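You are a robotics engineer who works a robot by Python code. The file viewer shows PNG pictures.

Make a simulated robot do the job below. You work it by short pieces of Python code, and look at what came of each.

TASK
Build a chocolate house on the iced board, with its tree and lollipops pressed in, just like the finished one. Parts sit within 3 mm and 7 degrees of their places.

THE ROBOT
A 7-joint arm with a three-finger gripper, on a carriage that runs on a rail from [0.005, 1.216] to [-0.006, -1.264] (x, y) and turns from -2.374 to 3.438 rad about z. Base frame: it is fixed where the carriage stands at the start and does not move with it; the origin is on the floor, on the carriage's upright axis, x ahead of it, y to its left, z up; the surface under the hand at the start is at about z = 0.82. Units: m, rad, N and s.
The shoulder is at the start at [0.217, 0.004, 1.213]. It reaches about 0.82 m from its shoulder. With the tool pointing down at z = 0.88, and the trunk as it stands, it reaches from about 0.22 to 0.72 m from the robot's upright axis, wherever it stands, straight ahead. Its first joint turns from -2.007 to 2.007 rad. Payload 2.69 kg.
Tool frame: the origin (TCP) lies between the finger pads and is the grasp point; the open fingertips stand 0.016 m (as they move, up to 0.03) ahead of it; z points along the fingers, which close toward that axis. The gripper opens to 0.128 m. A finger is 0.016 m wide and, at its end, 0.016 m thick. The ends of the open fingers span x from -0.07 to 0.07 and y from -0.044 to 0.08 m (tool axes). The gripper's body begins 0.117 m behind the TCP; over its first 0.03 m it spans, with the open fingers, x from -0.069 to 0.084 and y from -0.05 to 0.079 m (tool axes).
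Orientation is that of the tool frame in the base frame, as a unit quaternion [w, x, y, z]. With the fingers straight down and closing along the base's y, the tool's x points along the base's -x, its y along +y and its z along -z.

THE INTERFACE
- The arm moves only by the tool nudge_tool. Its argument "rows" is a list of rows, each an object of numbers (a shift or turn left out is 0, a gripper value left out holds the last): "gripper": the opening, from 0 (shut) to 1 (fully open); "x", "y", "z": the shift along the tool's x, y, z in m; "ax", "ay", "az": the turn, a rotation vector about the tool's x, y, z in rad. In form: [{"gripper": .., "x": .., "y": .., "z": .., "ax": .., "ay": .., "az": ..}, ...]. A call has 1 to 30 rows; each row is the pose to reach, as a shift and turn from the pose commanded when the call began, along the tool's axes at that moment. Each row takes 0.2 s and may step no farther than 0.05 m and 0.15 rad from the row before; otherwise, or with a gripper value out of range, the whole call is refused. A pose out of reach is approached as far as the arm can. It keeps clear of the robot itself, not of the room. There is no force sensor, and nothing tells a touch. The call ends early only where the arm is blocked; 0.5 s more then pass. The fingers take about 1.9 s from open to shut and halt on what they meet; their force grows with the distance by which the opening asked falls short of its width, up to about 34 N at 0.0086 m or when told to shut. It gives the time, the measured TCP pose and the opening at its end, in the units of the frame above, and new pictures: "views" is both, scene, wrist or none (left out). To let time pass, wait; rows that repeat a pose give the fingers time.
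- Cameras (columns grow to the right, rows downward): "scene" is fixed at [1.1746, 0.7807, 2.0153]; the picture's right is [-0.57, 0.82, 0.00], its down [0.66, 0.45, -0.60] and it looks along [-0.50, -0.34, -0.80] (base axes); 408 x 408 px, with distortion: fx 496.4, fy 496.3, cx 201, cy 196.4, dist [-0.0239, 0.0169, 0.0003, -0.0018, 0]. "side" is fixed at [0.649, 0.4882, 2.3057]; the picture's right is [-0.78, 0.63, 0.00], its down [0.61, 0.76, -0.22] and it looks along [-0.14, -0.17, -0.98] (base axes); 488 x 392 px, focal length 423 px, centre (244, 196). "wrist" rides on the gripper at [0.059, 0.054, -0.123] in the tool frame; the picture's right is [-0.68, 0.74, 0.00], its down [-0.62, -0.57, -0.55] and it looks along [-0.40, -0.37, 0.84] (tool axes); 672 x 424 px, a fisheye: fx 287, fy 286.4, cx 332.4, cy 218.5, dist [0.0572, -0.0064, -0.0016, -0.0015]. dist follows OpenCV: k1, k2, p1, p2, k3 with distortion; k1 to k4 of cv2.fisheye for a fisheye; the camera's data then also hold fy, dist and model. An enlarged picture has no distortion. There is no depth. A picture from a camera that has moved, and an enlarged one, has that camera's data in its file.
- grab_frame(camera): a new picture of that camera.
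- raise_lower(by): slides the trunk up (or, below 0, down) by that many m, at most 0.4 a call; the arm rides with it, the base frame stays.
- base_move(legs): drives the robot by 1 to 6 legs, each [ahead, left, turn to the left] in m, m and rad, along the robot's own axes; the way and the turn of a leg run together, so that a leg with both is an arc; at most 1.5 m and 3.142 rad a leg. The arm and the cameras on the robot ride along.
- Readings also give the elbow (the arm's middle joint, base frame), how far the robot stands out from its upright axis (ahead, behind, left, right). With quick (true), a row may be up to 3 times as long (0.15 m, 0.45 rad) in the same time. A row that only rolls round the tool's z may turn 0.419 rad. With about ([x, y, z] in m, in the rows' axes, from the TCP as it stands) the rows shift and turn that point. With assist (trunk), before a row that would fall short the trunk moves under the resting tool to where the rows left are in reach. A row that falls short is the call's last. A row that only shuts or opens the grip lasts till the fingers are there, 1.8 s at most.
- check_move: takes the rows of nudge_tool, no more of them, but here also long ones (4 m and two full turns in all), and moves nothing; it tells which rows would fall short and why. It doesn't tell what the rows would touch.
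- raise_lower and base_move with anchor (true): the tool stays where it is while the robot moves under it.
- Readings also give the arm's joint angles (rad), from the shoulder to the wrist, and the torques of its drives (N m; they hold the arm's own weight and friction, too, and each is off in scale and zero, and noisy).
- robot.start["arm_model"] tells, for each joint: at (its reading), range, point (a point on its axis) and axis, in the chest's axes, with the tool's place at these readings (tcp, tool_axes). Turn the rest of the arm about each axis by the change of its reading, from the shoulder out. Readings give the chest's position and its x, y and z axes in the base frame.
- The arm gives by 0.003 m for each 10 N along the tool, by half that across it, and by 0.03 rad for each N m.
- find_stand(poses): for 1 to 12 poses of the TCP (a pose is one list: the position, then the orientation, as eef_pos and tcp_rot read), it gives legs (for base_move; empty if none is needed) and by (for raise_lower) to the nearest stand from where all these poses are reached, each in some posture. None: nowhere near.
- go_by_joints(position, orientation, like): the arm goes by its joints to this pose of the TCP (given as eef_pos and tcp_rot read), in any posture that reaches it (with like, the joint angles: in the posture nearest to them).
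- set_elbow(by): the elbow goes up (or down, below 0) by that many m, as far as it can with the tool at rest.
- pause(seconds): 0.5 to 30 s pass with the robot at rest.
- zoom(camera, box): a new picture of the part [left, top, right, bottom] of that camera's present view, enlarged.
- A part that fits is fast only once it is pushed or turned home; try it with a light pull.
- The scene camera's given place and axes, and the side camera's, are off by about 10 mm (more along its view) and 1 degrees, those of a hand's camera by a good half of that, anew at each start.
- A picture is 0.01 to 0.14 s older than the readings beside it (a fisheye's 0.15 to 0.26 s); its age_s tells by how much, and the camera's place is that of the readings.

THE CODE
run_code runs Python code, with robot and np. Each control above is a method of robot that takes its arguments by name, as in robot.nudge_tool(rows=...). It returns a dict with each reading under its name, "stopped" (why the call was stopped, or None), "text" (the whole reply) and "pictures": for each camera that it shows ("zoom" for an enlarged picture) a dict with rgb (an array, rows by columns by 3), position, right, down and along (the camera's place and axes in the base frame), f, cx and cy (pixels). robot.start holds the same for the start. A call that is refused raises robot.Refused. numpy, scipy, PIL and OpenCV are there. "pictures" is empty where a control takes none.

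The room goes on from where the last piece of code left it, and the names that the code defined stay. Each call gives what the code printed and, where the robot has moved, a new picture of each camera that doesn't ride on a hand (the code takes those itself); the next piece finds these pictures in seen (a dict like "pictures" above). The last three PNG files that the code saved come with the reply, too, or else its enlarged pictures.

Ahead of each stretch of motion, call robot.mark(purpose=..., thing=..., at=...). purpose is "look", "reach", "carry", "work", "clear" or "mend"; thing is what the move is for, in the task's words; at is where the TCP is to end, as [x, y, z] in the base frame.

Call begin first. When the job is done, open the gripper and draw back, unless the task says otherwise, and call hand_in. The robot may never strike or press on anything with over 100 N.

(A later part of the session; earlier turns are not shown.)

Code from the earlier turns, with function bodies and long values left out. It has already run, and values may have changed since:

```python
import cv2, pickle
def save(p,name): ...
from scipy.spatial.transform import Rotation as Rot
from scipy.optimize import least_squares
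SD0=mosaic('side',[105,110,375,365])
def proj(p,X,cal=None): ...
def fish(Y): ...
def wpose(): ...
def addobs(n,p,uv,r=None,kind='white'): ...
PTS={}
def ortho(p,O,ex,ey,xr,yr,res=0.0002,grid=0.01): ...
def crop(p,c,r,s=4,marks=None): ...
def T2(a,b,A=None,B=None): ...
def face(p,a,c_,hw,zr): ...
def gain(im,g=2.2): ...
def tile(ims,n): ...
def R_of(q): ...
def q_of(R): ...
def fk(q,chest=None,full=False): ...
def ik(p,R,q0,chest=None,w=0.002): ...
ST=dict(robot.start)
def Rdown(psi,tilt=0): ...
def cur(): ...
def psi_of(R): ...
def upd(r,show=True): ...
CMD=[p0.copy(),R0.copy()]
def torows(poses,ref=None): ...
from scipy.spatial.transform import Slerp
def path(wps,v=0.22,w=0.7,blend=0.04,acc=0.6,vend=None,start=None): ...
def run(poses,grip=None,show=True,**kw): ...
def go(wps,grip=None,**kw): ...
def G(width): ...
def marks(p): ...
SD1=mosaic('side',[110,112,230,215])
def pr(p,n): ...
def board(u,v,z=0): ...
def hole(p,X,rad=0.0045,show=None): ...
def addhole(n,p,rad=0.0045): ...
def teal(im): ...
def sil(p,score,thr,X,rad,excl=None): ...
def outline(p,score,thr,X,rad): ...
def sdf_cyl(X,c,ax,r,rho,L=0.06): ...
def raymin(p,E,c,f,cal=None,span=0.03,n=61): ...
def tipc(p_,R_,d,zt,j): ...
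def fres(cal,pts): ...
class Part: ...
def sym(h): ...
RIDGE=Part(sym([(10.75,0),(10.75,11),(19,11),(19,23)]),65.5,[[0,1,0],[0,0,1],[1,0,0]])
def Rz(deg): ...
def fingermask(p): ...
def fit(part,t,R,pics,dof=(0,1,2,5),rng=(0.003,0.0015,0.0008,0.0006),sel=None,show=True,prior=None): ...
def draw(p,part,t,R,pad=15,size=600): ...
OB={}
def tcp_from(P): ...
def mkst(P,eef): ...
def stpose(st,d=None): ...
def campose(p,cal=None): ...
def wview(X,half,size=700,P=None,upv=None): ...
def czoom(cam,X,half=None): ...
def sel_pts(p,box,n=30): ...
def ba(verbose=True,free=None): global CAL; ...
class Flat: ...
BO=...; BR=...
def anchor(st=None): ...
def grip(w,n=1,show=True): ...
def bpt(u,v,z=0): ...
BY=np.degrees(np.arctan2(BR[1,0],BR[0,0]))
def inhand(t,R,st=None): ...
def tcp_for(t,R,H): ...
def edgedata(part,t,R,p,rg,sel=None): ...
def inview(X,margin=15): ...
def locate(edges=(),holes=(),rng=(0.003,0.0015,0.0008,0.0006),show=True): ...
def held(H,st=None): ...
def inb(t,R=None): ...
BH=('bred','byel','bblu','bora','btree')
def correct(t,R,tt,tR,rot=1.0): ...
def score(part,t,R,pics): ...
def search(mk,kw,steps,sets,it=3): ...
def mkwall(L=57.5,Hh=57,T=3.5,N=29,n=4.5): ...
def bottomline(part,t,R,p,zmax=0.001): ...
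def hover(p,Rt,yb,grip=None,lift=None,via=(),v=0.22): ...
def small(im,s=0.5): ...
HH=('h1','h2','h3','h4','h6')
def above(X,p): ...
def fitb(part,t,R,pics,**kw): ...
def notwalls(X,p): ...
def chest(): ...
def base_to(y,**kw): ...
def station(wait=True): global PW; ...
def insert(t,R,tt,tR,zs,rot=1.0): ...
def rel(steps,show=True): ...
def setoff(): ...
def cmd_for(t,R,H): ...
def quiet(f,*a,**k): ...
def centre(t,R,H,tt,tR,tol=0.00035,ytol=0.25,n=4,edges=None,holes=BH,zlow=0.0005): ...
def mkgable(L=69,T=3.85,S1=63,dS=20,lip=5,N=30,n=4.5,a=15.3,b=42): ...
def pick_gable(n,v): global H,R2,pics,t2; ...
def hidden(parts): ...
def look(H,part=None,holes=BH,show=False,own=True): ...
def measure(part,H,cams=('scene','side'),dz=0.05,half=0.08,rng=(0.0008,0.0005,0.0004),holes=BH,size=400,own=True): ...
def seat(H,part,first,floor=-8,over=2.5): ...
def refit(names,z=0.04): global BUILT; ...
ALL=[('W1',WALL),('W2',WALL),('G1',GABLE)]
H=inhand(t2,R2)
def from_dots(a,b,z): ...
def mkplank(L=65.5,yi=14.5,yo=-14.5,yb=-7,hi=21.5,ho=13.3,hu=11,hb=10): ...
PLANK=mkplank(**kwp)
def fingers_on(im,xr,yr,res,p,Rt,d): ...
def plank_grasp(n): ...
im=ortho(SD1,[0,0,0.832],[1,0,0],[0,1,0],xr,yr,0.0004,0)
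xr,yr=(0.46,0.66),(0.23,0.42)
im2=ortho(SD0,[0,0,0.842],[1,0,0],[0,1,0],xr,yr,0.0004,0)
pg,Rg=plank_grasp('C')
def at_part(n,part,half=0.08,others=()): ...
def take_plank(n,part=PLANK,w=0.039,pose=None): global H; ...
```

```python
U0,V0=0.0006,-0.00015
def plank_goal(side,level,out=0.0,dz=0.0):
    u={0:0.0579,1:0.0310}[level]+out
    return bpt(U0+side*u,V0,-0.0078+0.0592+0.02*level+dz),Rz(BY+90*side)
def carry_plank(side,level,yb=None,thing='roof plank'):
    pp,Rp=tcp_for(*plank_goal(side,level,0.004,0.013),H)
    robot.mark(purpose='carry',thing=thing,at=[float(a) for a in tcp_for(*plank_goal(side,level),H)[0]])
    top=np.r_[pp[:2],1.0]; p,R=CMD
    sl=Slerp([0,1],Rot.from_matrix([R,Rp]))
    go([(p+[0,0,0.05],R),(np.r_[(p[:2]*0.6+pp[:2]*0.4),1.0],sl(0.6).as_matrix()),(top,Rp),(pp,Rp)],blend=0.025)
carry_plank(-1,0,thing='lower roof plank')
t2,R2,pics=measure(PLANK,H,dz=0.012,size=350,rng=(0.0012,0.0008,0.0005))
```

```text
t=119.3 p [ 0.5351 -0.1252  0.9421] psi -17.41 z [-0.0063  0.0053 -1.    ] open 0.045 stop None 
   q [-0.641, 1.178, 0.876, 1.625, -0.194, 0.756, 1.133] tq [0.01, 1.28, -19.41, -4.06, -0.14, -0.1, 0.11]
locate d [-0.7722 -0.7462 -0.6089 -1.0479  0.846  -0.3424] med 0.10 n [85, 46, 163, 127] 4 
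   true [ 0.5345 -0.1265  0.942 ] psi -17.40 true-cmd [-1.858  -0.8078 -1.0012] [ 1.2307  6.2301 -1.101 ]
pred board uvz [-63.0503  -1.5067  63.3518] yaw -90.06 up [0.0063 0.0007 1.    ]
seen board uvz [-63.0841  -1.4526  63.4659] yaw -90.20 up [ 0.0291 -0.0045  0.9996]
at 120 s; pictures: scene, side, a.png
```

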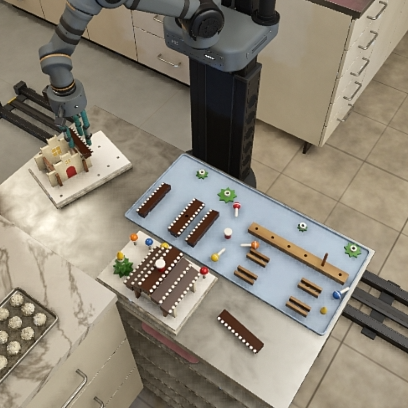

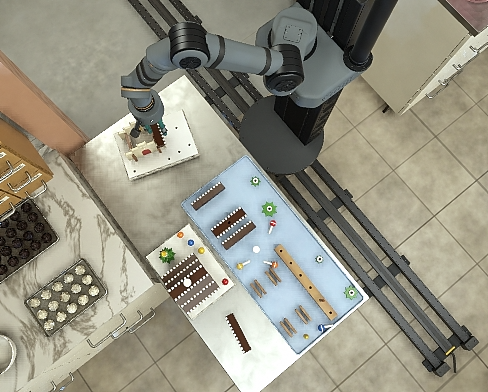

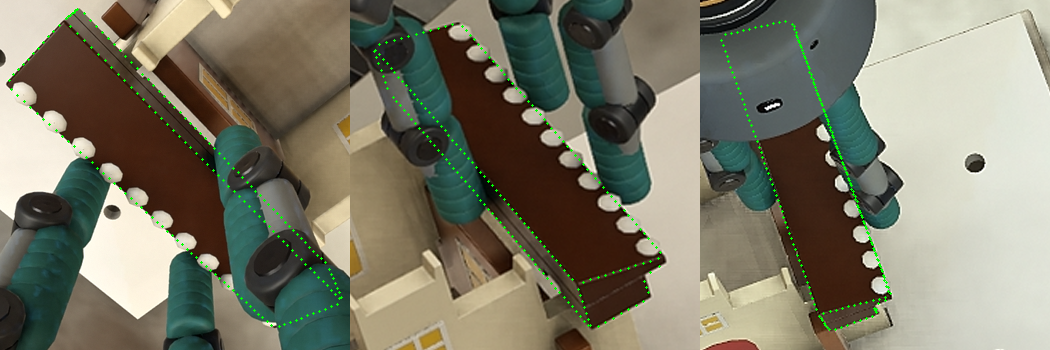

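```python
def set_plank(goal,part=PLANK,tol=0.0007):
    global t2,R2,pics
    tg,Rg=goal; Ry=lambda R:Rz(np.degrees(np.arctan2(R[1,0],R[0,0])))
    t,R=t2,R2
    a=correct(t,Ry(R),tg+[0,0,0.0062],Rg,rot=0.8); run([((a[0]*0.7+CMD[0]*0.3)*[1,1,0]+[0,0,a[0][2]*0.4+CMD[0][2]*0.6],a[1]),a],show=False)
    for i in range(3):
        t,R=look(H,part); e=BR.T@(tg-t); ey=np.degrees(Rot.from_matrix(Rg@Ry(R).T).as_rotvec()[2]); print(inb(t,R))
        if np.abs(e[:2]).max()<tol and abs(ey)<0.5: break
        a=correct(t,Ry(R),tg+[0,0,0.0058],Rg,rot=0.7); run([a],show=False)
    e=e*1e3; rel([(e[0]*0.7,e[1]*0.7,-1.5),(e[0]*0.7,e[1]*0.7,-4),(e[0]*0.7,e[1]*0.7,e[2]-1.2)],show=False)
    t2,R2,pics=measure(part,H,dz=0.012,size=330); print(ST['joint torques'],'goal',inb(tg))
set_plank(plank_goal(-1,0))
```

```text
board uvz [-57.1366   0.324   57.6569] yaw -90.06 up [0.0048 0.0008 1.    ]
locate d [-0.7967 -0.2247 -1.0864  0.8491  4.107  -3.1972] med 0.08 n [80, 8, 148, 118] 4 
   true [ 0.5406 -0.1273  0.9309] psi -17.36 true-cmd [-1.4618 -0.8889  1.1507] [-1.0861  3.0587 -3.2698]
pred board uvz [-56.8542  -0.5502  52.2086] yaw -90.03 up [0.0026 0.0019 1.    ]
seen board uvz [-56.7756  -0.5844  52.4571] yaw -90.10 up [0.0191 0.0007 0.9998]
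[0.44, 0.99, -16.9, -3.7, -0.09, -0.38, 0.08] goal board uvz [-57.3   -0.15  51.4 ]
at 122 s; pictures: scene, side, a.png
```

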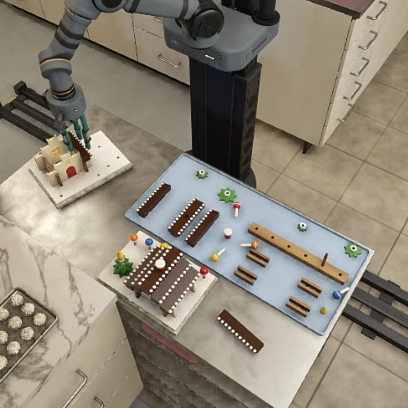

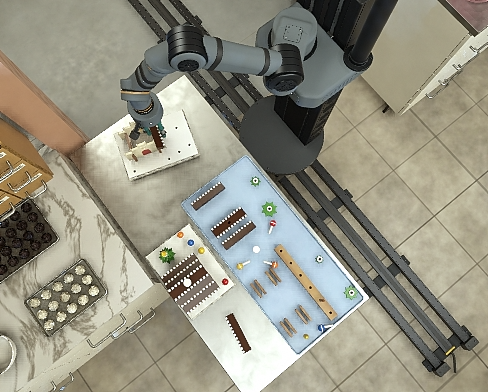

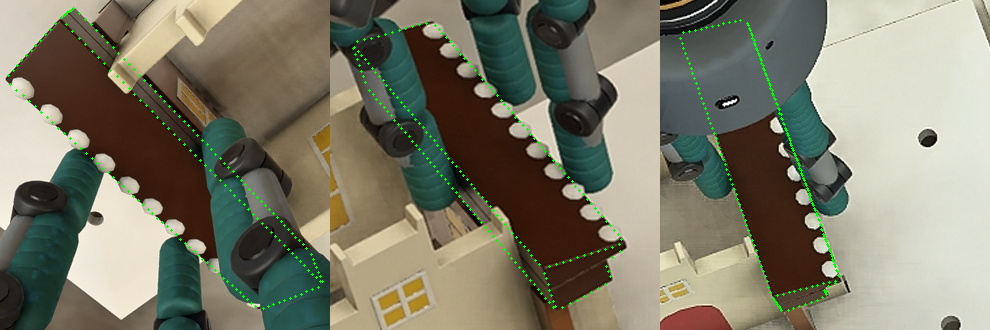

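```python
OB['P1']=(t2,Rz(BY-90)); ALL.append(('P1',PLANK)); BUILT=[(pt,*OB[n]) for n,pt in ALL]
def plank_goal(side,level,out=0.0,dz=0.0):
    u={0:0.0579,1:0.0310}[level]+out
    return bpt(U0+side*u,V0,0.0522+0.02*level+dz),Rz(BY+90*side)
def leave_to(pg,Rg,thing,open_=0.056,mid=None,up=0.04):
    robot.mark(purpose='clear',thing='roof plank',at=[float(CMD[0][0]),float(CMD[0][1]),1.0])
    run([(CMD[0]+[0,0,0.0012],CMD[1],G(open_))],show=False); run([(CMD[0],CMD[1],G(open_))]*2,show=False)
    robot.mark(purpose='reach',thing=thing,at=[float(a) for a in pg])
    p,R=CMD; zt=max(1.0,p[2]+0.045); sl=Slerp([0,1],Rot.from_matrix([R,Rg])); Rm=sl(0.5).as_matrix() if mid is None else Rdown(mid)
    go([(np.r_[p[:2],zt],R),(np.r_[(p[:2]+pg[:2])/2,zt-0.005],Rm),(pg+[0,0,up+0.04],Rg),(pg+[0,0,up],Rg)],blend=0.025)
leave_to(*plank_grasp('A'),'lower roof plank')
Wa=at_part('A',PLANK,others=[('R',RIDGE)])
pb=refit(ALL[2:],0.06)
take_plank('A')
```

```text
t=127.6 p [0.5378 0.1476 0.899 ] psi 90.11 z [-0.002  0.004 -1.   ] open 0.0558 stop None 
   q [-0.887, 0.794, 0.93, 1.773, -0.124, 0.51, -0.051] tq [0.08, 1.6, -18.49, -3.19, -0.06, -0.21, 0.16]
locate d [ 0.4595 -1.036  -1.3843 -4.4169  0.5802 -2.1059] med 0.13 n [113, 145] 4 
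   true [0.5394 0.1457 0.8979] psi 89.99 true-cmd [-0.4304 -0.3691 -1.0381] [ 0.4905  0.6079 -0.5868]
G1 board uvz [  1.0597 -42.2072  -7.8843] yaw 0.16 up [-0.0032 -0.0025  1.    ]
G2 board uvz [ 0.939  41.7193 -7.6506] yaw 0.05 up [-0.0007  0.0001  1.    ]
P1 board uvz [-56.8881  -0.7241  51.7644] yaw -90.13 up [ 0.0166 -0.0041  0.9999]
t=130.3 p [0.5415 0.1464 0.859 ] psi 90.00 z [-0.002  0.004 -1.   ] open 0.0446 stop None 
   q [-0.932, 0.852, 1.068, 1.693, -0.101, 0.442, -0.049] tq [0.45, 1.36, -19.04, -2.93, -0.12, -0.17, 0.11]
fit t [0.5395 0.1544 0.8249] yaw 0.18 up [-0.0043 -0.0103  0.9999] med 0.10 n [81, 149]
[-0.0001  0.0079  0.0345] [-0.0071 -0.0044 -0.0014]
at 131 s; pictures: scene, side, a.png
```

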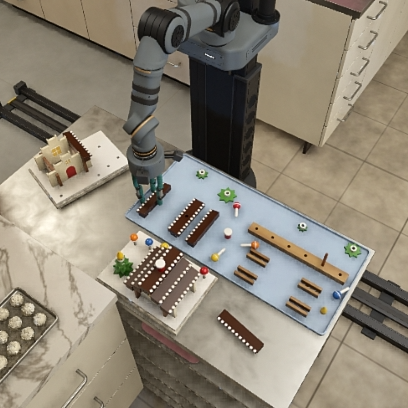

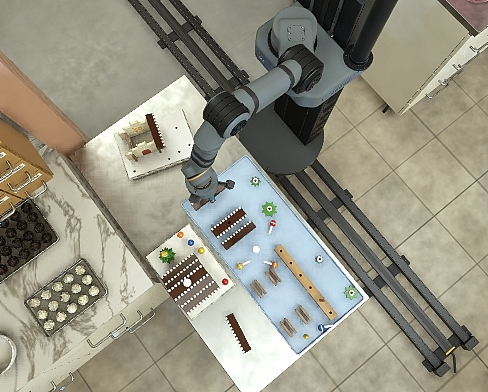

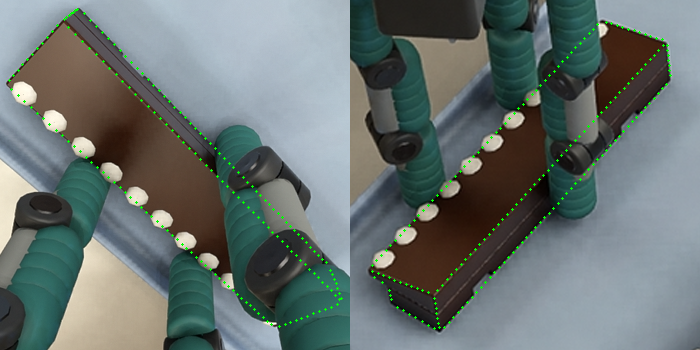

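```python
U0=0.0009
pp,Rp=tcp_for(*plank_goal(1,0,0.004,0.013),H)
print(robot.check_move(rows=torows([(CMD[0]+[0,0,0.05],CMD[1]),(np.r_[pp[:2],1.0],Rp),(pp,Rp)]))['text'])
carry_plank(1,0,thing='lower roof plank')
t2,R2,pics=measure(PLANK,H,dz=0.012,size=330,rng=(0.0012,0.0008,0.0005))
if np.linalg.norm(t2-held(H)[0])<0.001: set_plank(plank_goal(1,0))
```

```text
every row is in reach
t=134.9 p [ 0.6699 -0.1678  0.9454] psi 162.60 z [ 0.0087 -0.0085 -0.9999] open 0.0446 stop None 
   q [-0.068, 0.415, 1.101, 1.093, -0.304, 1.1, -1.911] tq [-0.08, 1.52, -22.66, -5.02, -0.23, -0.1, 0.07]
locate d [-0.0045 -0.3428 -1.1215  2.2748 -3.174  -2.2607] med 0.13 n [46, 8, 97, 108, 105] 2 
   true [ 0.6695 -0.1681  0.9444] psi 162.50 true-cmd [ 0.2422 -0.7473  0.4637] [ 2.2126 -2.402  -1.4247]
pred board uvz [63.3104 -0.6826 65.6514] yaw 89.92 up [-0.0016 -0.0028  1.    ]
seen board uvz [63.6602 -0.8643 64.7115] yaw 89.71 up [-0.0289  0.0058  0.9996]
at 135 s; pictures: scene, side, a.png
```

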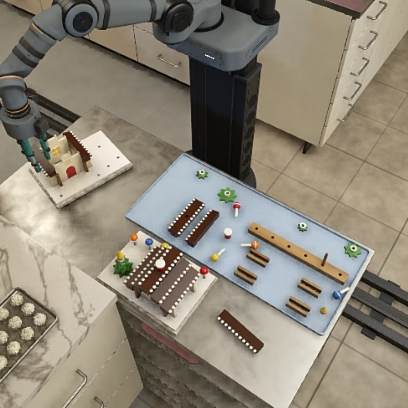

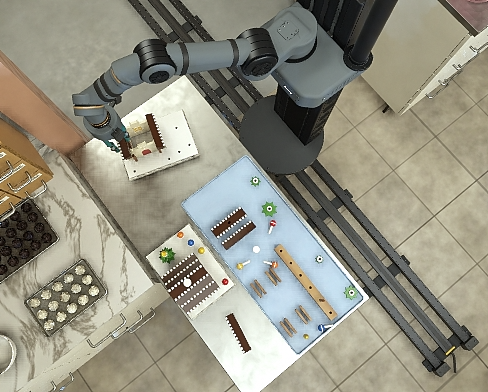

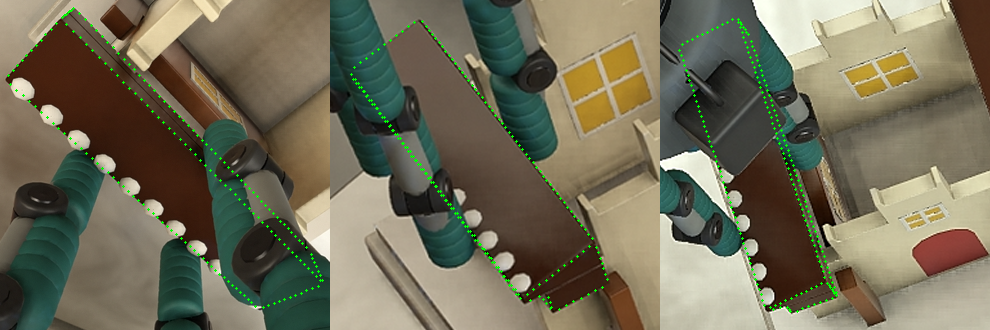

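```python
tp,Rp_=held(H); H=inhand((t2+tp)/2,Rz(-0.1)@Rp_); t2,R2=held(H)
set_plank(plank_goal(1,0))
```

```text
board uvz [59.1911 -0.5715 57.6652] yaw 89.83 up [-0.0018 -0.0032  1.    ]
locate d [-0.3711 -2.0586 -0.0769  9.3315 -4.4449 -0.7912] med 0.13 n [20, 3, 93, 94, 103] 2 
   true [ 0.6646 -0.1668  0.9316] psi 162.55 true-cmd [-0.2101 -1.8944  1.089 ] [11.0685 -3.6229 -3.0214]
pred board uvz [58.3838 -0.7654 52.3722] yaw 89.87 up [-0.0002 -0.0116  0.9999]
seen board uvz [58.2409 -0.9907 52.3   ] yaw 89.75 up [-0.0249  0.0077  0.9997]
[-0.01, 0.82, -20.77, -4.5, -0.15, -0.13, 0.07] goal board uvz [58.8  -0.15 52.2 ]
at 138 s; pictures: scene, side, a.png
```

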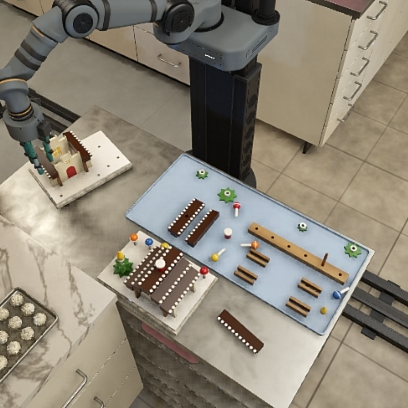

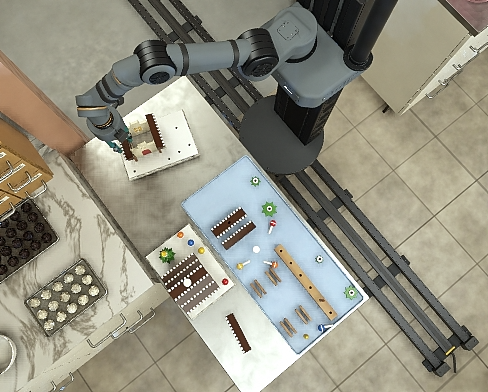

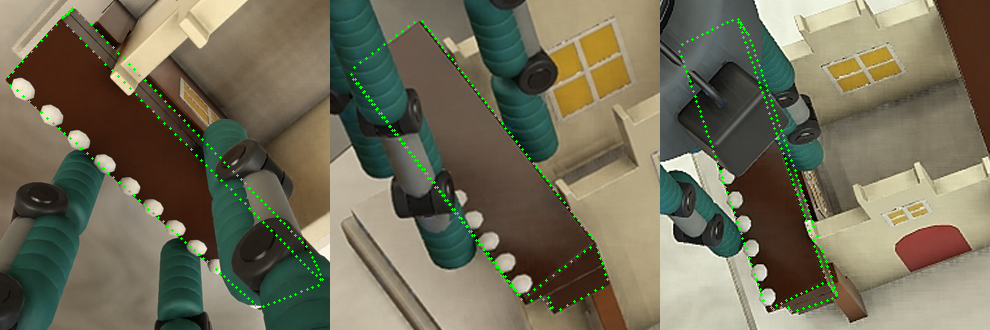

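```python
OB['P2']=(t2,Rz(BY+89.8)); ALL.append(('P2',PLANK)); BUILT=[(pt,*OB[n]) for n,pt in ALL]
leave_to(*plank_grasp('B'),'upper roof plank',up=0.03)
Wa=at_part('B',PLANK,others=[('R',RIDGE)])
pb=refit(ALL[2:],0.06)
```

```text
t=142.8 p [0.5413 0.3232 0.8898] psi 89.77 z [-0.004 -0.008 -1.   ] open 0.0559 stop None 
   q [-0.995, 0.517, 1.11, 1.361, -0.211, 0.785, 0.279] tq [-0.21, 1.35, -21.08, -4.09, -0.05, -0.13, 0.02]
locate d [ 0.7541 -0.0962 -1.3851  1.6065  0.1867 -3.5917] med 0.09 n [94, 107] 4 
   true [0.542  0.3229 0.8887] psi 89.68 true-cmd [ 1.3592 -0.7018 -0.5293] [-5.3313  0.5527 -1.6235]
G1 board uvz [  0.6796 -42.262   -7.7511] yaw 0.01 up [-0.0036  0.0001  1.    ]
G2 board uvz [ 0.6737 41.3521 -7.7162] yaw -0.05 up [-0.0007  0.0041  1.    ]
P1 board uvz [-57.2694  -0.5912  51.7055] yaw -90.22 up [ 0.0181 -0.0046  0.9998]
P2 board uvz [57.9421 -0.3508 51.9182] yaw 89.84 up [-0.0131 -0.0019  0.9999]
at 143 s; pictures: scene, side, a.png
```

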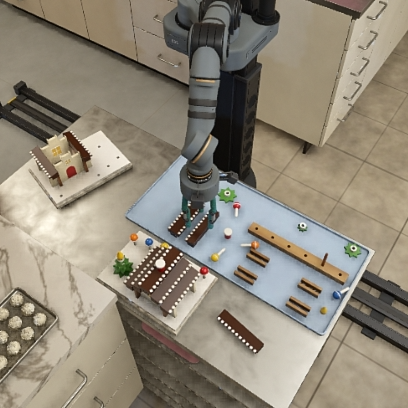

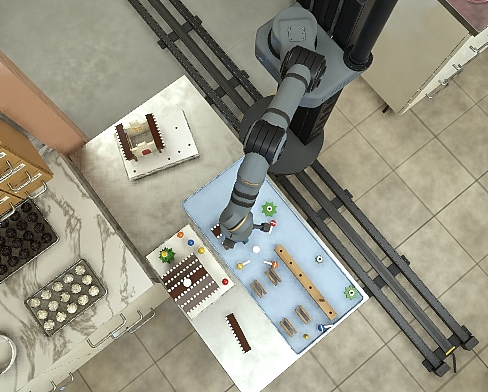

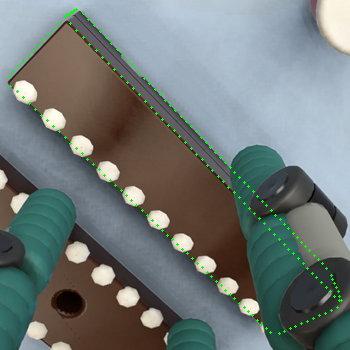

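```python
U0=0.0006; V0=-0.0004
take_plank('B')
carry_plank(-1,1,thing='upper roof plank')
def pre_and_set(goal,part=PLANK):
    global t2,R2,pics,H
    t2,R2,pics=measure(part,H,dz=0.012,size=330,rng=(0.0012,0.0008,0.0005)); tp,Rp_=held(H)
    if np.linalg.norm(t2-tp)<0.0015:
        H=inhand((t2+tp)/2,Rp_); t2,R2=held(H); set_plank(goal,part)
pre_and_set(plank_goal(-1,1))
```

```text
t=145.4 p [0.5403 0.3257 0.8594] psi 89.66 z [ 0.     0.006 -1.   ] open 0.0448 stop None 
   q [-0.993, 0.515, 1.182, 1.342, -0.176, 0.716, 0.284] tq [0.21, 0.75, -20.75, -4.23, -0.07, -0.04, 0.09]
fit t [0.5402 0.3325 0.8242] yaw -0.18 up [-0.0075 -0.0125  0.9999] med 0.11 n [86, 146]
[-0.0004  0.0077  0.0353] [-0.0082 -0.0062 -0.0003]
t=152.0 p [ 0.5621 -0.1339  0.9648] psi -17.57 z [-0.0075  0.0069 -0.9999] open 0.0448 stop None 
   q [-0.623, 1.143, 0.901, 1.461, -0.239, 0.923, 1.105] tq [0.05, 1.31, -20.34, -4.41, -0.13, -0.08, 0.02]
locate d [-0.2392 -0.4278 -1.399   0.9014  2.4429 -2.4386] med 0.08 n [30, 78, 70, 11, 111] 3 
   true [ 0.5616 -0.1346  0.9634] psi -17.45 true-cmd [-0.5442 -0.6683 -1.4002] [-0.225   5.1399 -1.5927]
pred board uvz [-34.892   -1.2737  83.7649] yaw -90.09 up [0.0048 0.0017 1.    ]
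seen board uvz [-34.9739  -1.2183  83.6836] yaw -90.16 up [ 0.0311 -0.0021  0.9995]
board uvz [-30.4326  -0.5147  78.9328] yaw -90.07 up [0.0035 0.0028 1.    ]
locate d [-1.0258 -0.8325 -1.4173 -0.632   3.3713 -1.9504] med 0.07 n [30, 73, 62, 11, 109] 3 
   true [ 0.5661 -0.1353  0.952 ] psi -17.43 true-cmd [-0.6309 -0.876   0.425 ] [-3.1953  4.8889 -2.457 ]
pred board uvz [-30.3596  -0.6473  72.3013] yaw -90.07 up [0.0037 0.0045 1.    ]
seen board uvz [-30.3842  -0.7582  73.0936] yaw -90.19 up [0.0338 0.0093 0.9994]
[0.36, 0.82, -19.94, -4.73, -0.11, -0.02, 0.05] goal board uvz [-30.4  -0.4  72.2]
at 155 s; pictures: scene, side, a.png
```

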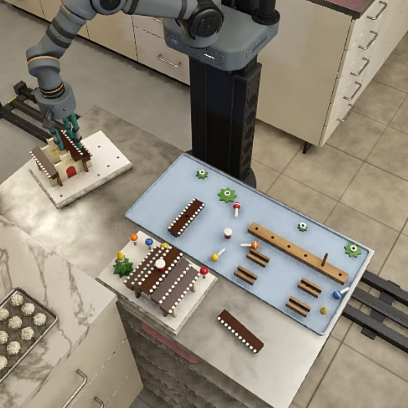

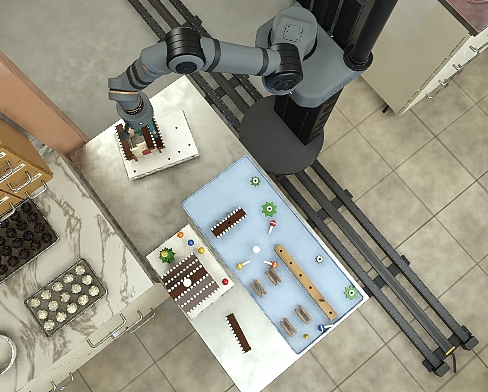

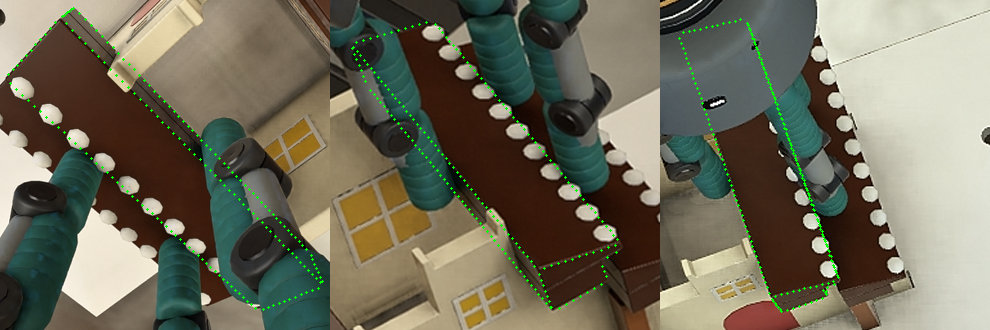

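```python
OB['P3']=(held(H)[0],Rz(BY-90.1)); ALL.append(('P3',PLANK)); BUILT=[(pt,*OB[n]) for n,pt in ALL]
t,R=OB['D']; RgD=Rdown(170.0,5); pgD=t-0.0075*R[:,1]+[0,0,0.0052]-0.03*RgD[:,2]; print(pgD)
robot.mark(purpose='clear',thing='upper roof plank',at=[0.566,-0.135,1.0])
run([(CMD[0]+[0,0,0.0008],CMD[1],G(0.056))],show=False); run([(CMD[0],CMD[1],G(0.056))]*2,show=False)
robot.mark(purpose='reach',thing='upper roof plank',at=[float(a) for a in pgD])
go([(np.r_[CMD[0][:2],1.01],CMD[1]),([0.59,-0.06,1.02],Rdown(80)),([0.61,0.0,1.02],Rdown(170))],blend=0.025,show=False)
base_to(0.583)
def trunk(by):
    r=robot.raise_lower(by=by); z0=ST['chest position'][2]; upd(r); CMD[0]=CMD[0]+[0,0,by]; print(r['chest position'],r['trunk travel left (down, up)'])
trunk(-0.1)
print(robot.check_move(rows=torows([(pgD+[0,0,0.04],RgD),(pgD,RgD)]))['text'])
pb=refit(ALL[2:],0.06); small(pb[0]['rgb'],0.6)
```

```text
[0.7488 0.5837 0.8556]
base [0.001  0.5825 1.233 ] -0.0122 tcp [0.6144 0.5868 1.0205] None
t=167.4 p [0.6146 0.5857 0.9219] psi 169.29 z [-0.0015 -0.0013 -1.    ] open 0.0562 stop None 
   q [-0.375, 0.489, 0.702, 1.602, -0.26, 0.979, -1.772] tq [0.23, 1.21, -17.6, -4.67, -0.05, -0.2, 0.12]
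[0.0023, 0.5825, 1.135] [-0.75, 0.24]
every row is in reach
G1 board uvz [  0.82   -43.1344  -7.6617] yaw 0.40 up [-0.0028  0.0083  1.    ]
G2 board uvz [ 0.3547 40.7396 -7.6669] yaw 0.11 up [0.0027 0.0104 0.9999]
P1 board uvz [-56.8926  -0.3505  52.053 ] yaw -90.16 up [-0.0082 -0.0022  1.    ]
P2 board uvz [58.0323 -0.4381 51.8176] yaw 89.88 up [-0.0128 -0.0013  0.9999]
P3 board uvz [-30.7531  -0.7827  71.8174] yaw -90.18 up [ 0.055  -0.009   0.9984]
at 167 s; pictures: scene, side, a.png
```

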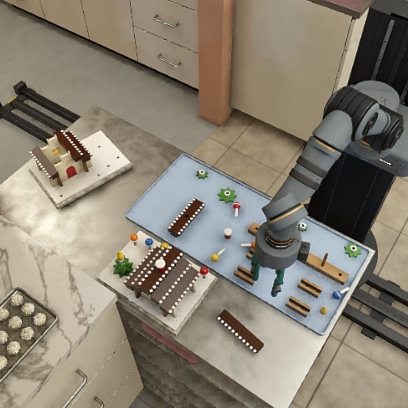

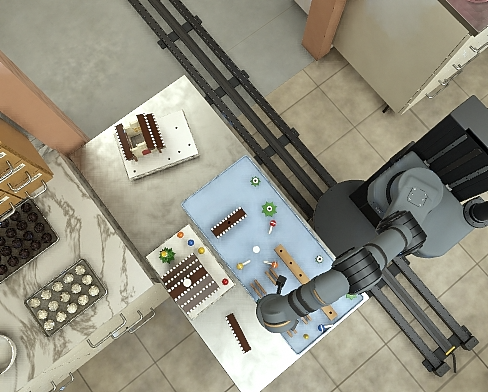

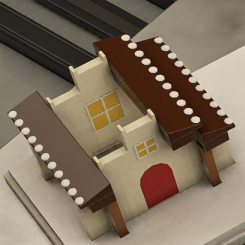

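```python
OB['G1']=(bpt(0.0007,-0.0421,-0.0077),Rz(BY)); OB['G2']=(bpt(0.0006,0.0415,-0.0077),Rz(BY)); OB['P3']=(OB['P3'][0],Rz(BY-90.15)); BUILT=[(pt,*OB[n]) for n,pt in ALL]
go([(pgD+[-0.02,0,0.06],RgD),(pgD+[0,0,0.035],RgD)],blend=0.02)
Wa=at_part('D',PLANK)
take_plank('D',pose=(pgD,RgD))
```

```text
t=168.9 p [0.7483 0.5832 0.8919] psi 169.68 z [ 0.0824 -0.0145 -0.9965] open 0.0562 stop None 
   q [-0.148, 0.168, 1.161, 0.761, -0.391, 1.344, -1.796] tq [-0.1, 1.57, -22.9, -5.46, -0.05, -0.27, 0.13]
locate d [ 0.2179 -0.0236 -0.8701 -0.0876 -0.4203  0.4484] med 0.07 n [115] 0 
   true [0.7486 0.5835 0.891 ] psi 169.72 true-cmd [-0.1696 -0.2132  0.3468] [ 2.71    0.0316 -4.5773]
t=171.5 p [0.7503 0.583  0.8556] psi 170.26 z [ 0.0825 -0.0141 -0.9965] open 0.0457 stop None 
   q [-0.152, 0.173, 1.229, 0.763, -0.36, 1.253, -1.775] tq [0.26, 0.8, -23.16, -5.9, -0.15, -0.28, 0.07]
numpy/_core/fromnumeric.py:3860: RuntimeWarning: Mean of empty slice.
  return _methods._mean(a, axis=axis, dtype=dtype,
numpy/_core/_methods.py:144: RuntimeWarning: invalid value encountered in scalar divide
  ret = ret.dtype.type(ret / rcount)
fit t [0.7449 0.5844 0.8213] yaw 80.08 up [-0.0185  0.0129  0.9997] med 0.14 n [72, 130]
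[-0.0004  0.0088  0.0336] [-0.064   0.0108  0.0032]
at 172 s; pictures: scene, side, a.png
```

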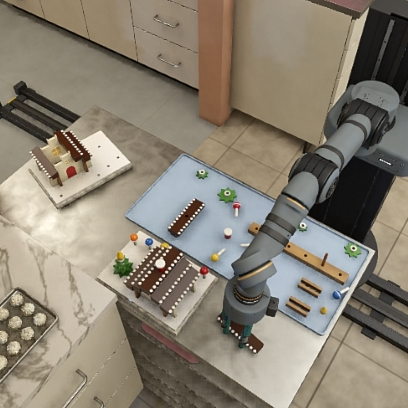

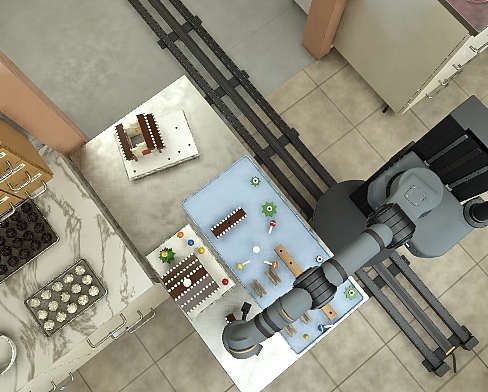

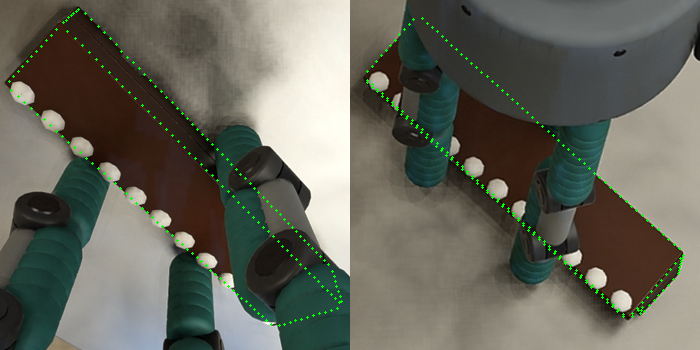

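```python
pp,Rp=tcp_for(*plank_goal(1,1,0.004,0.013),H)
robot.mark(purpose='carry',thing='upper roof plank',at=[float(a) for a in tcp_for(*plank_goal(1,1),H)[0]])
go([(CMD[0]+[-0.003,0,0.035],CMD[1]),([0.635,0.50,1.0],Rp)],blend=0.02,show=False)
base_to(0.0)
go([(np.r_[pp[:2],1.0],Rp),(pp,Rp)],blend=0.015,show=False)
t2,R2,pics=measure(PLANK,H,dz=0.012,size=400,rng=(0.0018,0.0012,0.0008,0.0005))
```

```text
base [-0.0002  0.0009  1.1317] -0.0107 tcp [ 0.6319 -0.0798  0.9989] None
locate d [-0.6459 -1.0739 -1.5143  6.7205 -5.057  -0.117 ] med 0.13 n [6, 41, 35, 25, 16, 108] 2 
   true [ 0.641  -0.1602  0.9616] psi 162.64 true-cmd [-1.024  -0.3441 -1.8866] [ 1.6496 -5.8161 -2.9704]
pred board uvz [34.9    -0.9017 83.2832] yaw 89.83 up [-0.0051 -0.0033  1.    ]
seen board uvz [35.6796 -1.4708 81.6123] yaw 89.84 up [-0.0033 -0.0268  0.9996]
at 180 s; pictures: scene, side, a.png
```

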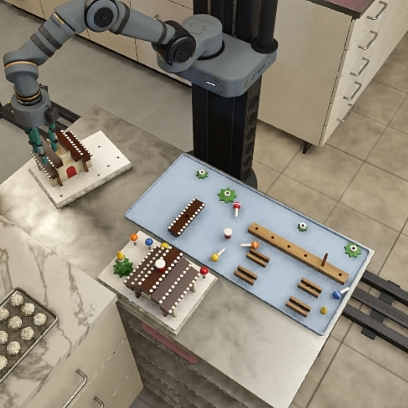

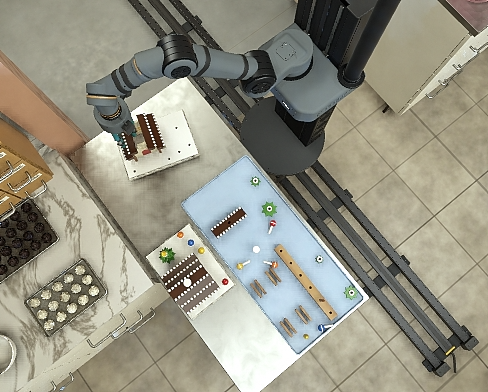

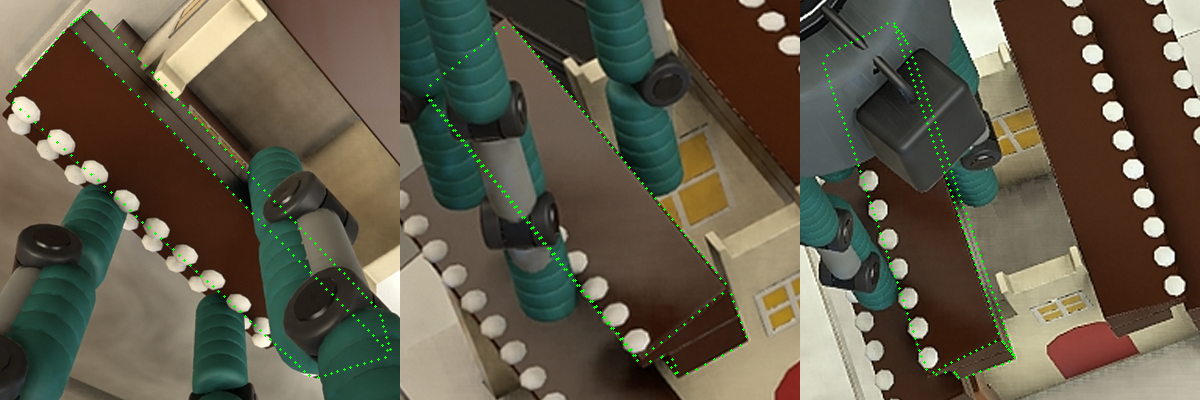

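```python
t,R=OB['B']; print(R.T@(PTS['pB_0']-t),R.T@(PTS['pB_10']-t)); t,R=OB['R']; print(R.T@(PTS['pRa_0']-t),R.T@(PTS['pRb_10']-t))
PDOT=np.array([[-0.06+0.012*i,-0.0127,0.0146] for i in range(11)]); RDOT=np.array([[-0.06+0.012*i,s*0.0171,0.0227] for s in(1,-1) for i in range(11)])
def finddots(p,X,tol=0.003):
    out=[]; c=campose(p)[1]; H_,W_=p['rgb'].shape[:2]; f=p['rgb'].astype(float)
    m=((f.min(2)>135)&(f.max(2)-f.min(2)<60)).astype(np.uint8); n,l,stt,cen=cv2.connectedComponentsWithStats(m,connectivity=4)
    for i,x in enumerate(X):
        u=proj(p,x); mpp=np.linalg.norm(x-c)/p['f']; A=np.pi*(0.0038/mpp)**2
        ok=np.nonzero((stt[:,4]>0.55*A)&(stt[:,4]<1.35*A))[0]
        if len(ok)==0: continue
        j=ok[np.linalg.norm(cen[ok]-u,axis=1).argmin()]
        if np.linalg.norm(cen[j]-u)*mpp<tol: out.append((i,cen[j],mpp))
    return out
def fitdots(part,DOT,t,R,pics,occ=None):
    dd=[(p,finddots(p,DOT@R.T+t)) for p in pics]; hd=hidden(BUILT if occ is None else occ)
    for rg in (0.0015,0.0008,0.0005):
        ed=[d for d in (edgedata(part,t,R,p,rg,hd) for p in pics) if d is not None]; ed=[(p,(X-t)@R,M,N,mpp,w) for p,X,M,N,mpp,w in ed]
        def pose(x): return t+x[:3],Rot.from_rotvec(x[3:]).as_matrix()@R
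        def res(x):
            a,B=pose(x); o=[((proj(p,S@B.T+a)-M)*N).sum(1)*mpp*w*1e3 for p,S,M,N,mpp,w in ed]
            o+=[np.tile((proj(p,B@DOT[i]+a)-u)*mpp*1e3,10) for p,L in dd for i,u,mpp in L]; return np.concatenate(o+[x*5])
        t,R=pose(least_squares(res,np.zeros(6),loss='cauchy',f_scale=0.3,x_scale=0.001).x)
    print('dots',[len(L) for p,L in dd],inb(t,R)); return t,R
tt,RR=fitdots(PLANK,PDOT,*held(H),pics)
save(tile([draw(p,PLANK,tt,RR,size=400) for p in pics],3),'a.png')
for n in('P1','P2','P3'): print(n,end=' '); fitdots(PLANK,PDOT,*OB[n],pb,[b for b in BUILT if b[1] is not OB[n][0]])
```

```text
[ 0.0602 -0.0126  0.0145] [-0.0603 -0.0124  0.0148]
[ 0.0599 -0.0171  0.0226] [-0.0605  0.0173  0.0224]
dots [8, 3, 7] board uvz [35.5857 -1.6353 82.5408] yaw 89.68 up [-0.0144 -0.0061  0.9999]
P1 dots [5, 1] board uvz [-57.165   -0.3993  52.1511] yaw -90.13 up [ 0.0169 -0.0017  0.9999]
P2 dots [9, 0] board uvz [58.0335  0.0268 52.299 ] yaw 89.90 up [-0.0127  0.0023  0.9999]
P3 dots [11, 10] board uvz [-29.957   -0.4072  72.1974] yaw -90.12 up [0.0228 0.004  0.9997]
at 180 s; pictures: a.png
```

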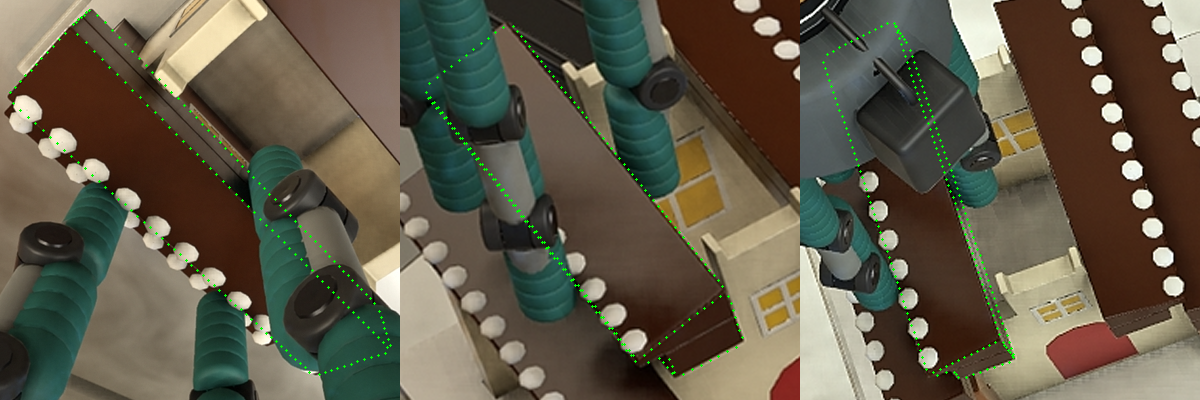

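```python
H=inhand(tt,RR); t2,R2=held(H)
set_plank(plank_goal(1,1))
tt,RR=fitdots(PLANK,PDOT,*held(H),pics)
```

```text
board uvz [30.9693 -0.1051 78.4798] yaw 89.37 up [-0.0124  0.0013  0.9999]
board uvz [31.147  -0.2779 78.2583] yaw 89.88 up [-0.0126  0.0011  0.9999]
locate d [ 0.1084  0.4172 -2.3876  0.4745 -2.1912  0.7247] med 0.11 n [35, 25, 19, 10, 89] 2 
   true [ 0.6379 -0.1576  0.9503] psi 163.10 true-cmd [-1.4792  0.4286 -1.2894] [-4.2555 -1.3197 -7.3694]
pred board uvz [31.79   -0.3823 71.2737] yaw 90.12 up [-0.0118  0.0008  0.9999]
seen board uvz [31.6936 -0.2545 71.6816] yaw 89.92 up [ 0.0013 -0.0211  0.9998]
[0.55, 1.02, -19.54, -5.57, -0.18, -0.33, 0.01] goal board uvz [31.6 -0.4 72.2]
dots [8, 3, 7] board uvz [31.5155 -0.5289 72.1789] yaw 89.88 up [-0.0061 -0.0107  0.9999]
at 183 s; pictures: scene, side, a.png
```

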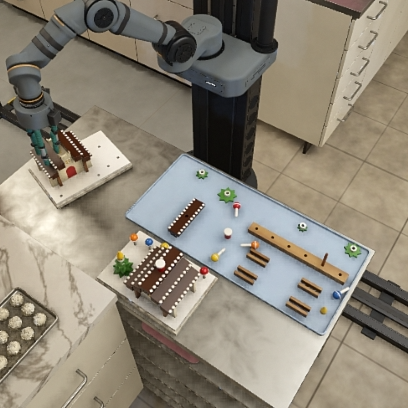

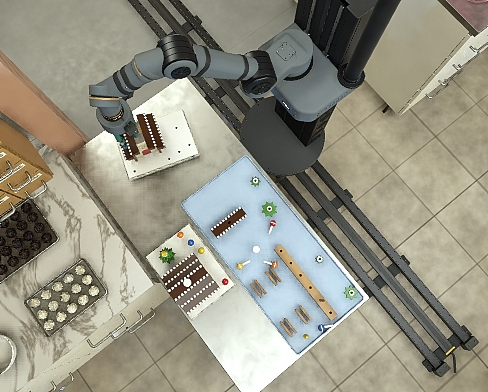

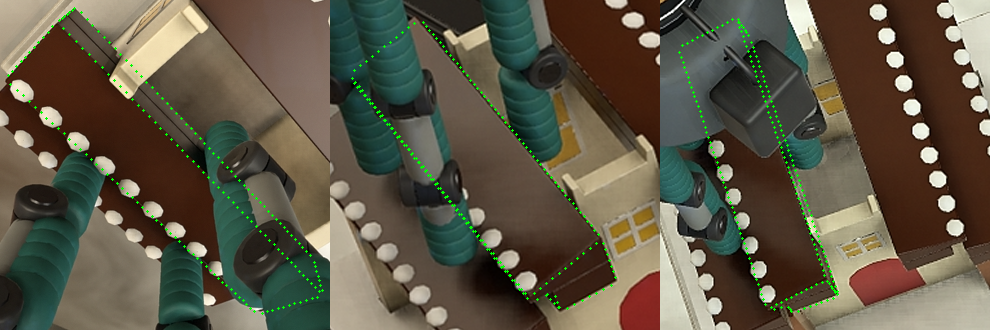

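```python
OB['P4']=(tt,Rz(BY+89.9)); ALL.append(('P4',PLANK)); BUILT=[(pt,*OB[n]) for n,pt in ALL]
OB['R']=fitdots(RIDGE,RDOT,*OB['R'],[czoom('scene',OB['R'][0]),czoom('side',OB['R'][0])],[]); t,R=OB['R']; print(t,R.T@(PTS['ridgehole']-t))
pgR=t-0.009*R[:,1]+[0,0,0.038]; RgR=Rdown(np.degrees(np.arctan2(R[1,1],R[0,1])))
leave_to(pgR,RgR,'ridge plank',up=0.035)
run([(CMD[0],CMD[1],G(0.069))],show=False) if False else None
Wa=at_part('R',RIDGE)
pb=[czoom('scene',BO+[0,0,0.07],0.09),czoom('side',BO+[0,0,0.07],0.09)]
for n in('P1','P2','P3','P4'): print(n,end=' '); fitdots(PLANK,PDOT,*OB[n],pb,[b for b in BUILT if b[1] is not OB[n][0]])
```

```text
dots [20, 17] board uvz [-184.6749  384.4885  -19.0056] yaw 17.11 up [0.0001 0.0098 1.    ]
[0.5404 0.2759 0.8252] [-0.     -0.      0.0219]
t=187.5 p [0.5441 0.2676 0.8949] psi 89.20 z [-0.0021 -0.01   -0.9999] open 0.0564 stop None 
   q [-0.932, 0.56, 0.777, 1.571, -0.26, 0.934, 0.138] tq [0.02, 1.59, -19.29, -4.77, -0.07, -0.16, 0.03]
locate d [ 0.3918 -0.1404  0.0364  0.1389 -2.8335 -2.2601] med 0.05 n [94] 4 
   true [0.5436 0.2675 0.8961] psi 89.23 true-cmd [ 3.2025  0.6612 -2.2023] [-8.0895  1.321  -9.2539]
P1 dots [5, 1] board uvz [-57.063   -0.5774  52.1879] yaw -90.07 up [ 0.0182 -0.0033  0.9998]
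P2 dots [9, 0] board uvz [58.1094  0.8038 53.4507] yaw 89.94 up [-0.0035  0.0004  1.    ]
P3 dots [11, 10] board uvz [-29.8335  -0.4142  72.3313] yaw -90.06 up [0.0232 0.0031 0.9997]
P4 dots [11, 10] board uvz [31.8443 -0.7745 72.5167] yaw 90.19 up [-0.0086  0.002   1.    ]
at 188 s; pictures: scene, side, a.png
```

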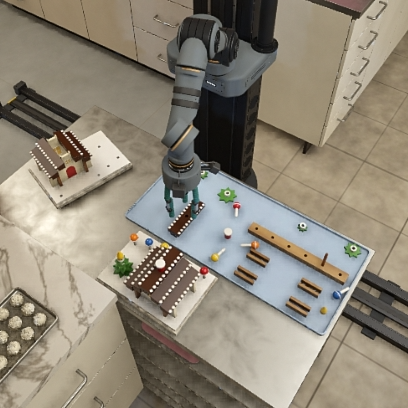

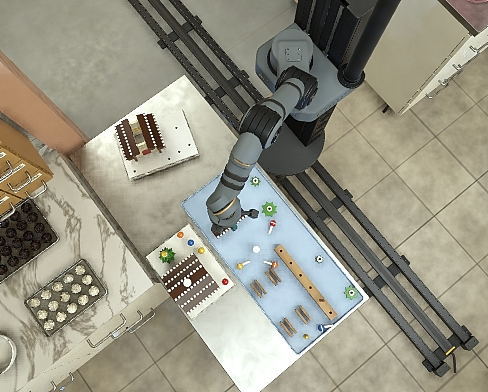

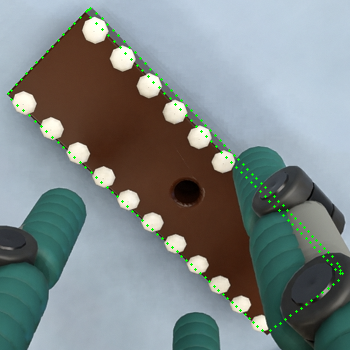

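```python
anchor(); run([(np.r_[pgR[:2],CMD[0][2]-0.002],RgR,G(0.070)),(np.r_[pgR[:2],CMD[0][2]-0.007],RgR,G(0.070))],show=False)
go([(pgR,RgR)],v=0.07,show=False); grip(0.050)
t,R=OB['R']; station(); quiet(locate,[],BH+HH); pics=[wview(t+[0,0,0.012],0.08,800),czoom('scene',t+[0,0,0.012])]
t,R=fitdots(RIDGE,RDOT,t,R,pics,[]); H=inhand(t,R); print(H[0]); anchor()
goalR=(bpt(U0,V0,0.0924),Rz(BY+90))
pp,Rp=tcp_for(goalR[0]+[0,0,0.013],goalR[1],H)
robot.mark(purpose='carry',thing='ridge plank',at=[float(a) for a in pp-[0,0,0.013]])
p,R=CMD; sl=Slerp([0,1],Rot.from_matrix([R,Rp]))
go([(p+[0,0,0.05],R),(np.r_[(p[:2]*0.6+pp[:2]*0.4),1.01],sl(0.6).as_matrix()),(np.r_[pp[:2],1.015],Rp),(pp,Rp)],blend=0.02,show=False)
t2,R2,pics=measure(RIDGE,H,dz=0.012,size=330,rng=(0.0012,0.0008,0.0005)); tt,RR=fitdots(RIDGE,RDOT,*held(H),pics)
```

```text
t=190.8 p [0.5413 0.2665 0.8623] psi 89.77 z [-0.002  0.002 -1.   ] open 0.0559 stop None 
   q [-0.946, 0.585, 0.836, 1.613, -0.204, 0.805, 0.141] tq [0.13, 0.96, -18.98, -4.28, -0.1, -0.14, 0.07]
dots [15, 15] board uvz [-185.2615  384.2651  -19.6084] yaw 17.06 up [0.     0.0072 1.    ]
[-0.0004  0.009   0.0378]
locate d [-1.4249 -0.419  -1.2065  3.2643 -8.2921 -0.6404] med 0.10 n [4, 0, 32, 16, 136, 17] 3 
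   true [ 0.6105 -0.1511  0.9863] psi 162.83 true-cmd [-0.8273 -1.0943 -0.9545] [ 0.3272 -8.2342  0.7029]
pred board uvz [  0.4288  -1.5934 104.3752] yaw 90.04 up [-0.0078 -0.0028  1.    ]
seen board uvz [  0.9282  -1.3453 103.9163] yaw 89.75 up [-0.0212  0.0025  0.9998]
dots [11, 13, 13] board uvz [  1.2749  -0.8375 104.5227] yaw 90.15 up [0.0064 0.0036 1.    ]
at 196 s; pictures: scene, side, a.png
```

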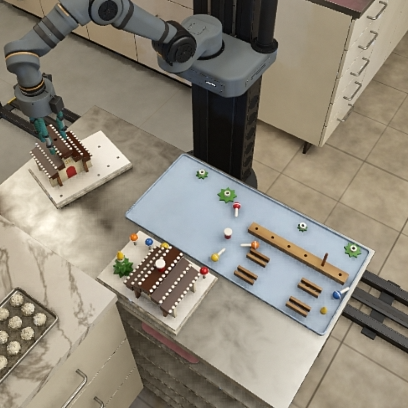

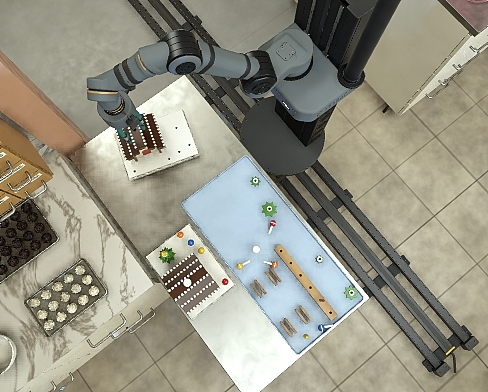

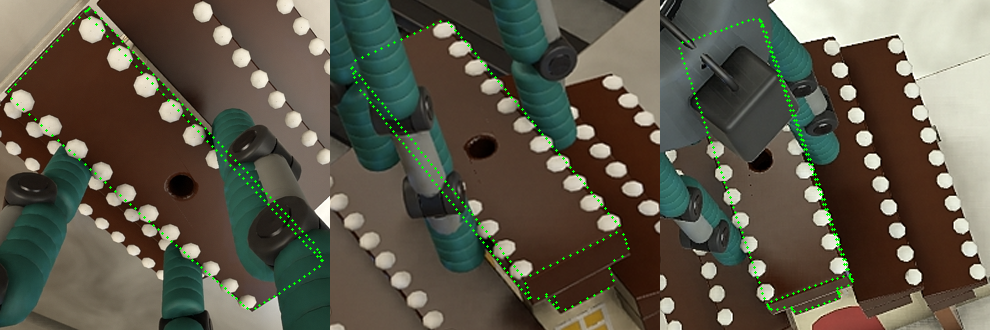

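```python
def fixedlook(part,DOT,t,R):
    upd(robot.pause(seconds=0.5),False); pics=[czoom(c,t+[0,0,0.012]) for c in('scene','side')]
    return fitdots(part,DOT,t,R,pics)+(pics,)
tt,RR=quiet(fitdots,RIDGE,RDOT,tt,RR,pics[1:]); print(inb(tt,RR))
go([(CMD[0]+goalR[0]+[0,0,0.0062]-tt,CMD[1])],v=0.03,show=False)
tt,RR,pics=fixedlook(RIDGE,RDOT,goalR[0]+[0,0,0.0062],goalR[1]); e=BR.T@(goalR[0]-tt)*1e3
if np.abs(e[:2]).max()<1.0:
    rel([(e[0]*0.8,e[1]*0.8,-1.2),(e[0]*0.8,e[1]*0.8,-4),(e[0]*0.8,e[1]*0.8,e[2]-1.3)],show=False)
    tt,RR,pics=fixedlook(RIDGE,RDOT,*goalR); print(ST['joint torques'])
save(draw(pics[0],RIDGE,tt,RR,size=330),'a.png')
```

```text
board uvz [  1.4362  -0.7693 104.6976] yaw 90.26 up [0.0028 0.0045 1.    ]
dots [13, 13] board uvz [ 0.8376  0.0608 98.0615] yaw 90.21 up [0.0021 0.0039 1.    ]
dots [14, 13] board uvz [ 0.216  -0.2447 92.5714] yaw 90.25 up [0.0035 0.0042 1.    ]
[0.4, 0.88, -18.61, -5.47, -0.15, 0.1, -0.02]
at 198 s; pictures: scene, side, a.png
```

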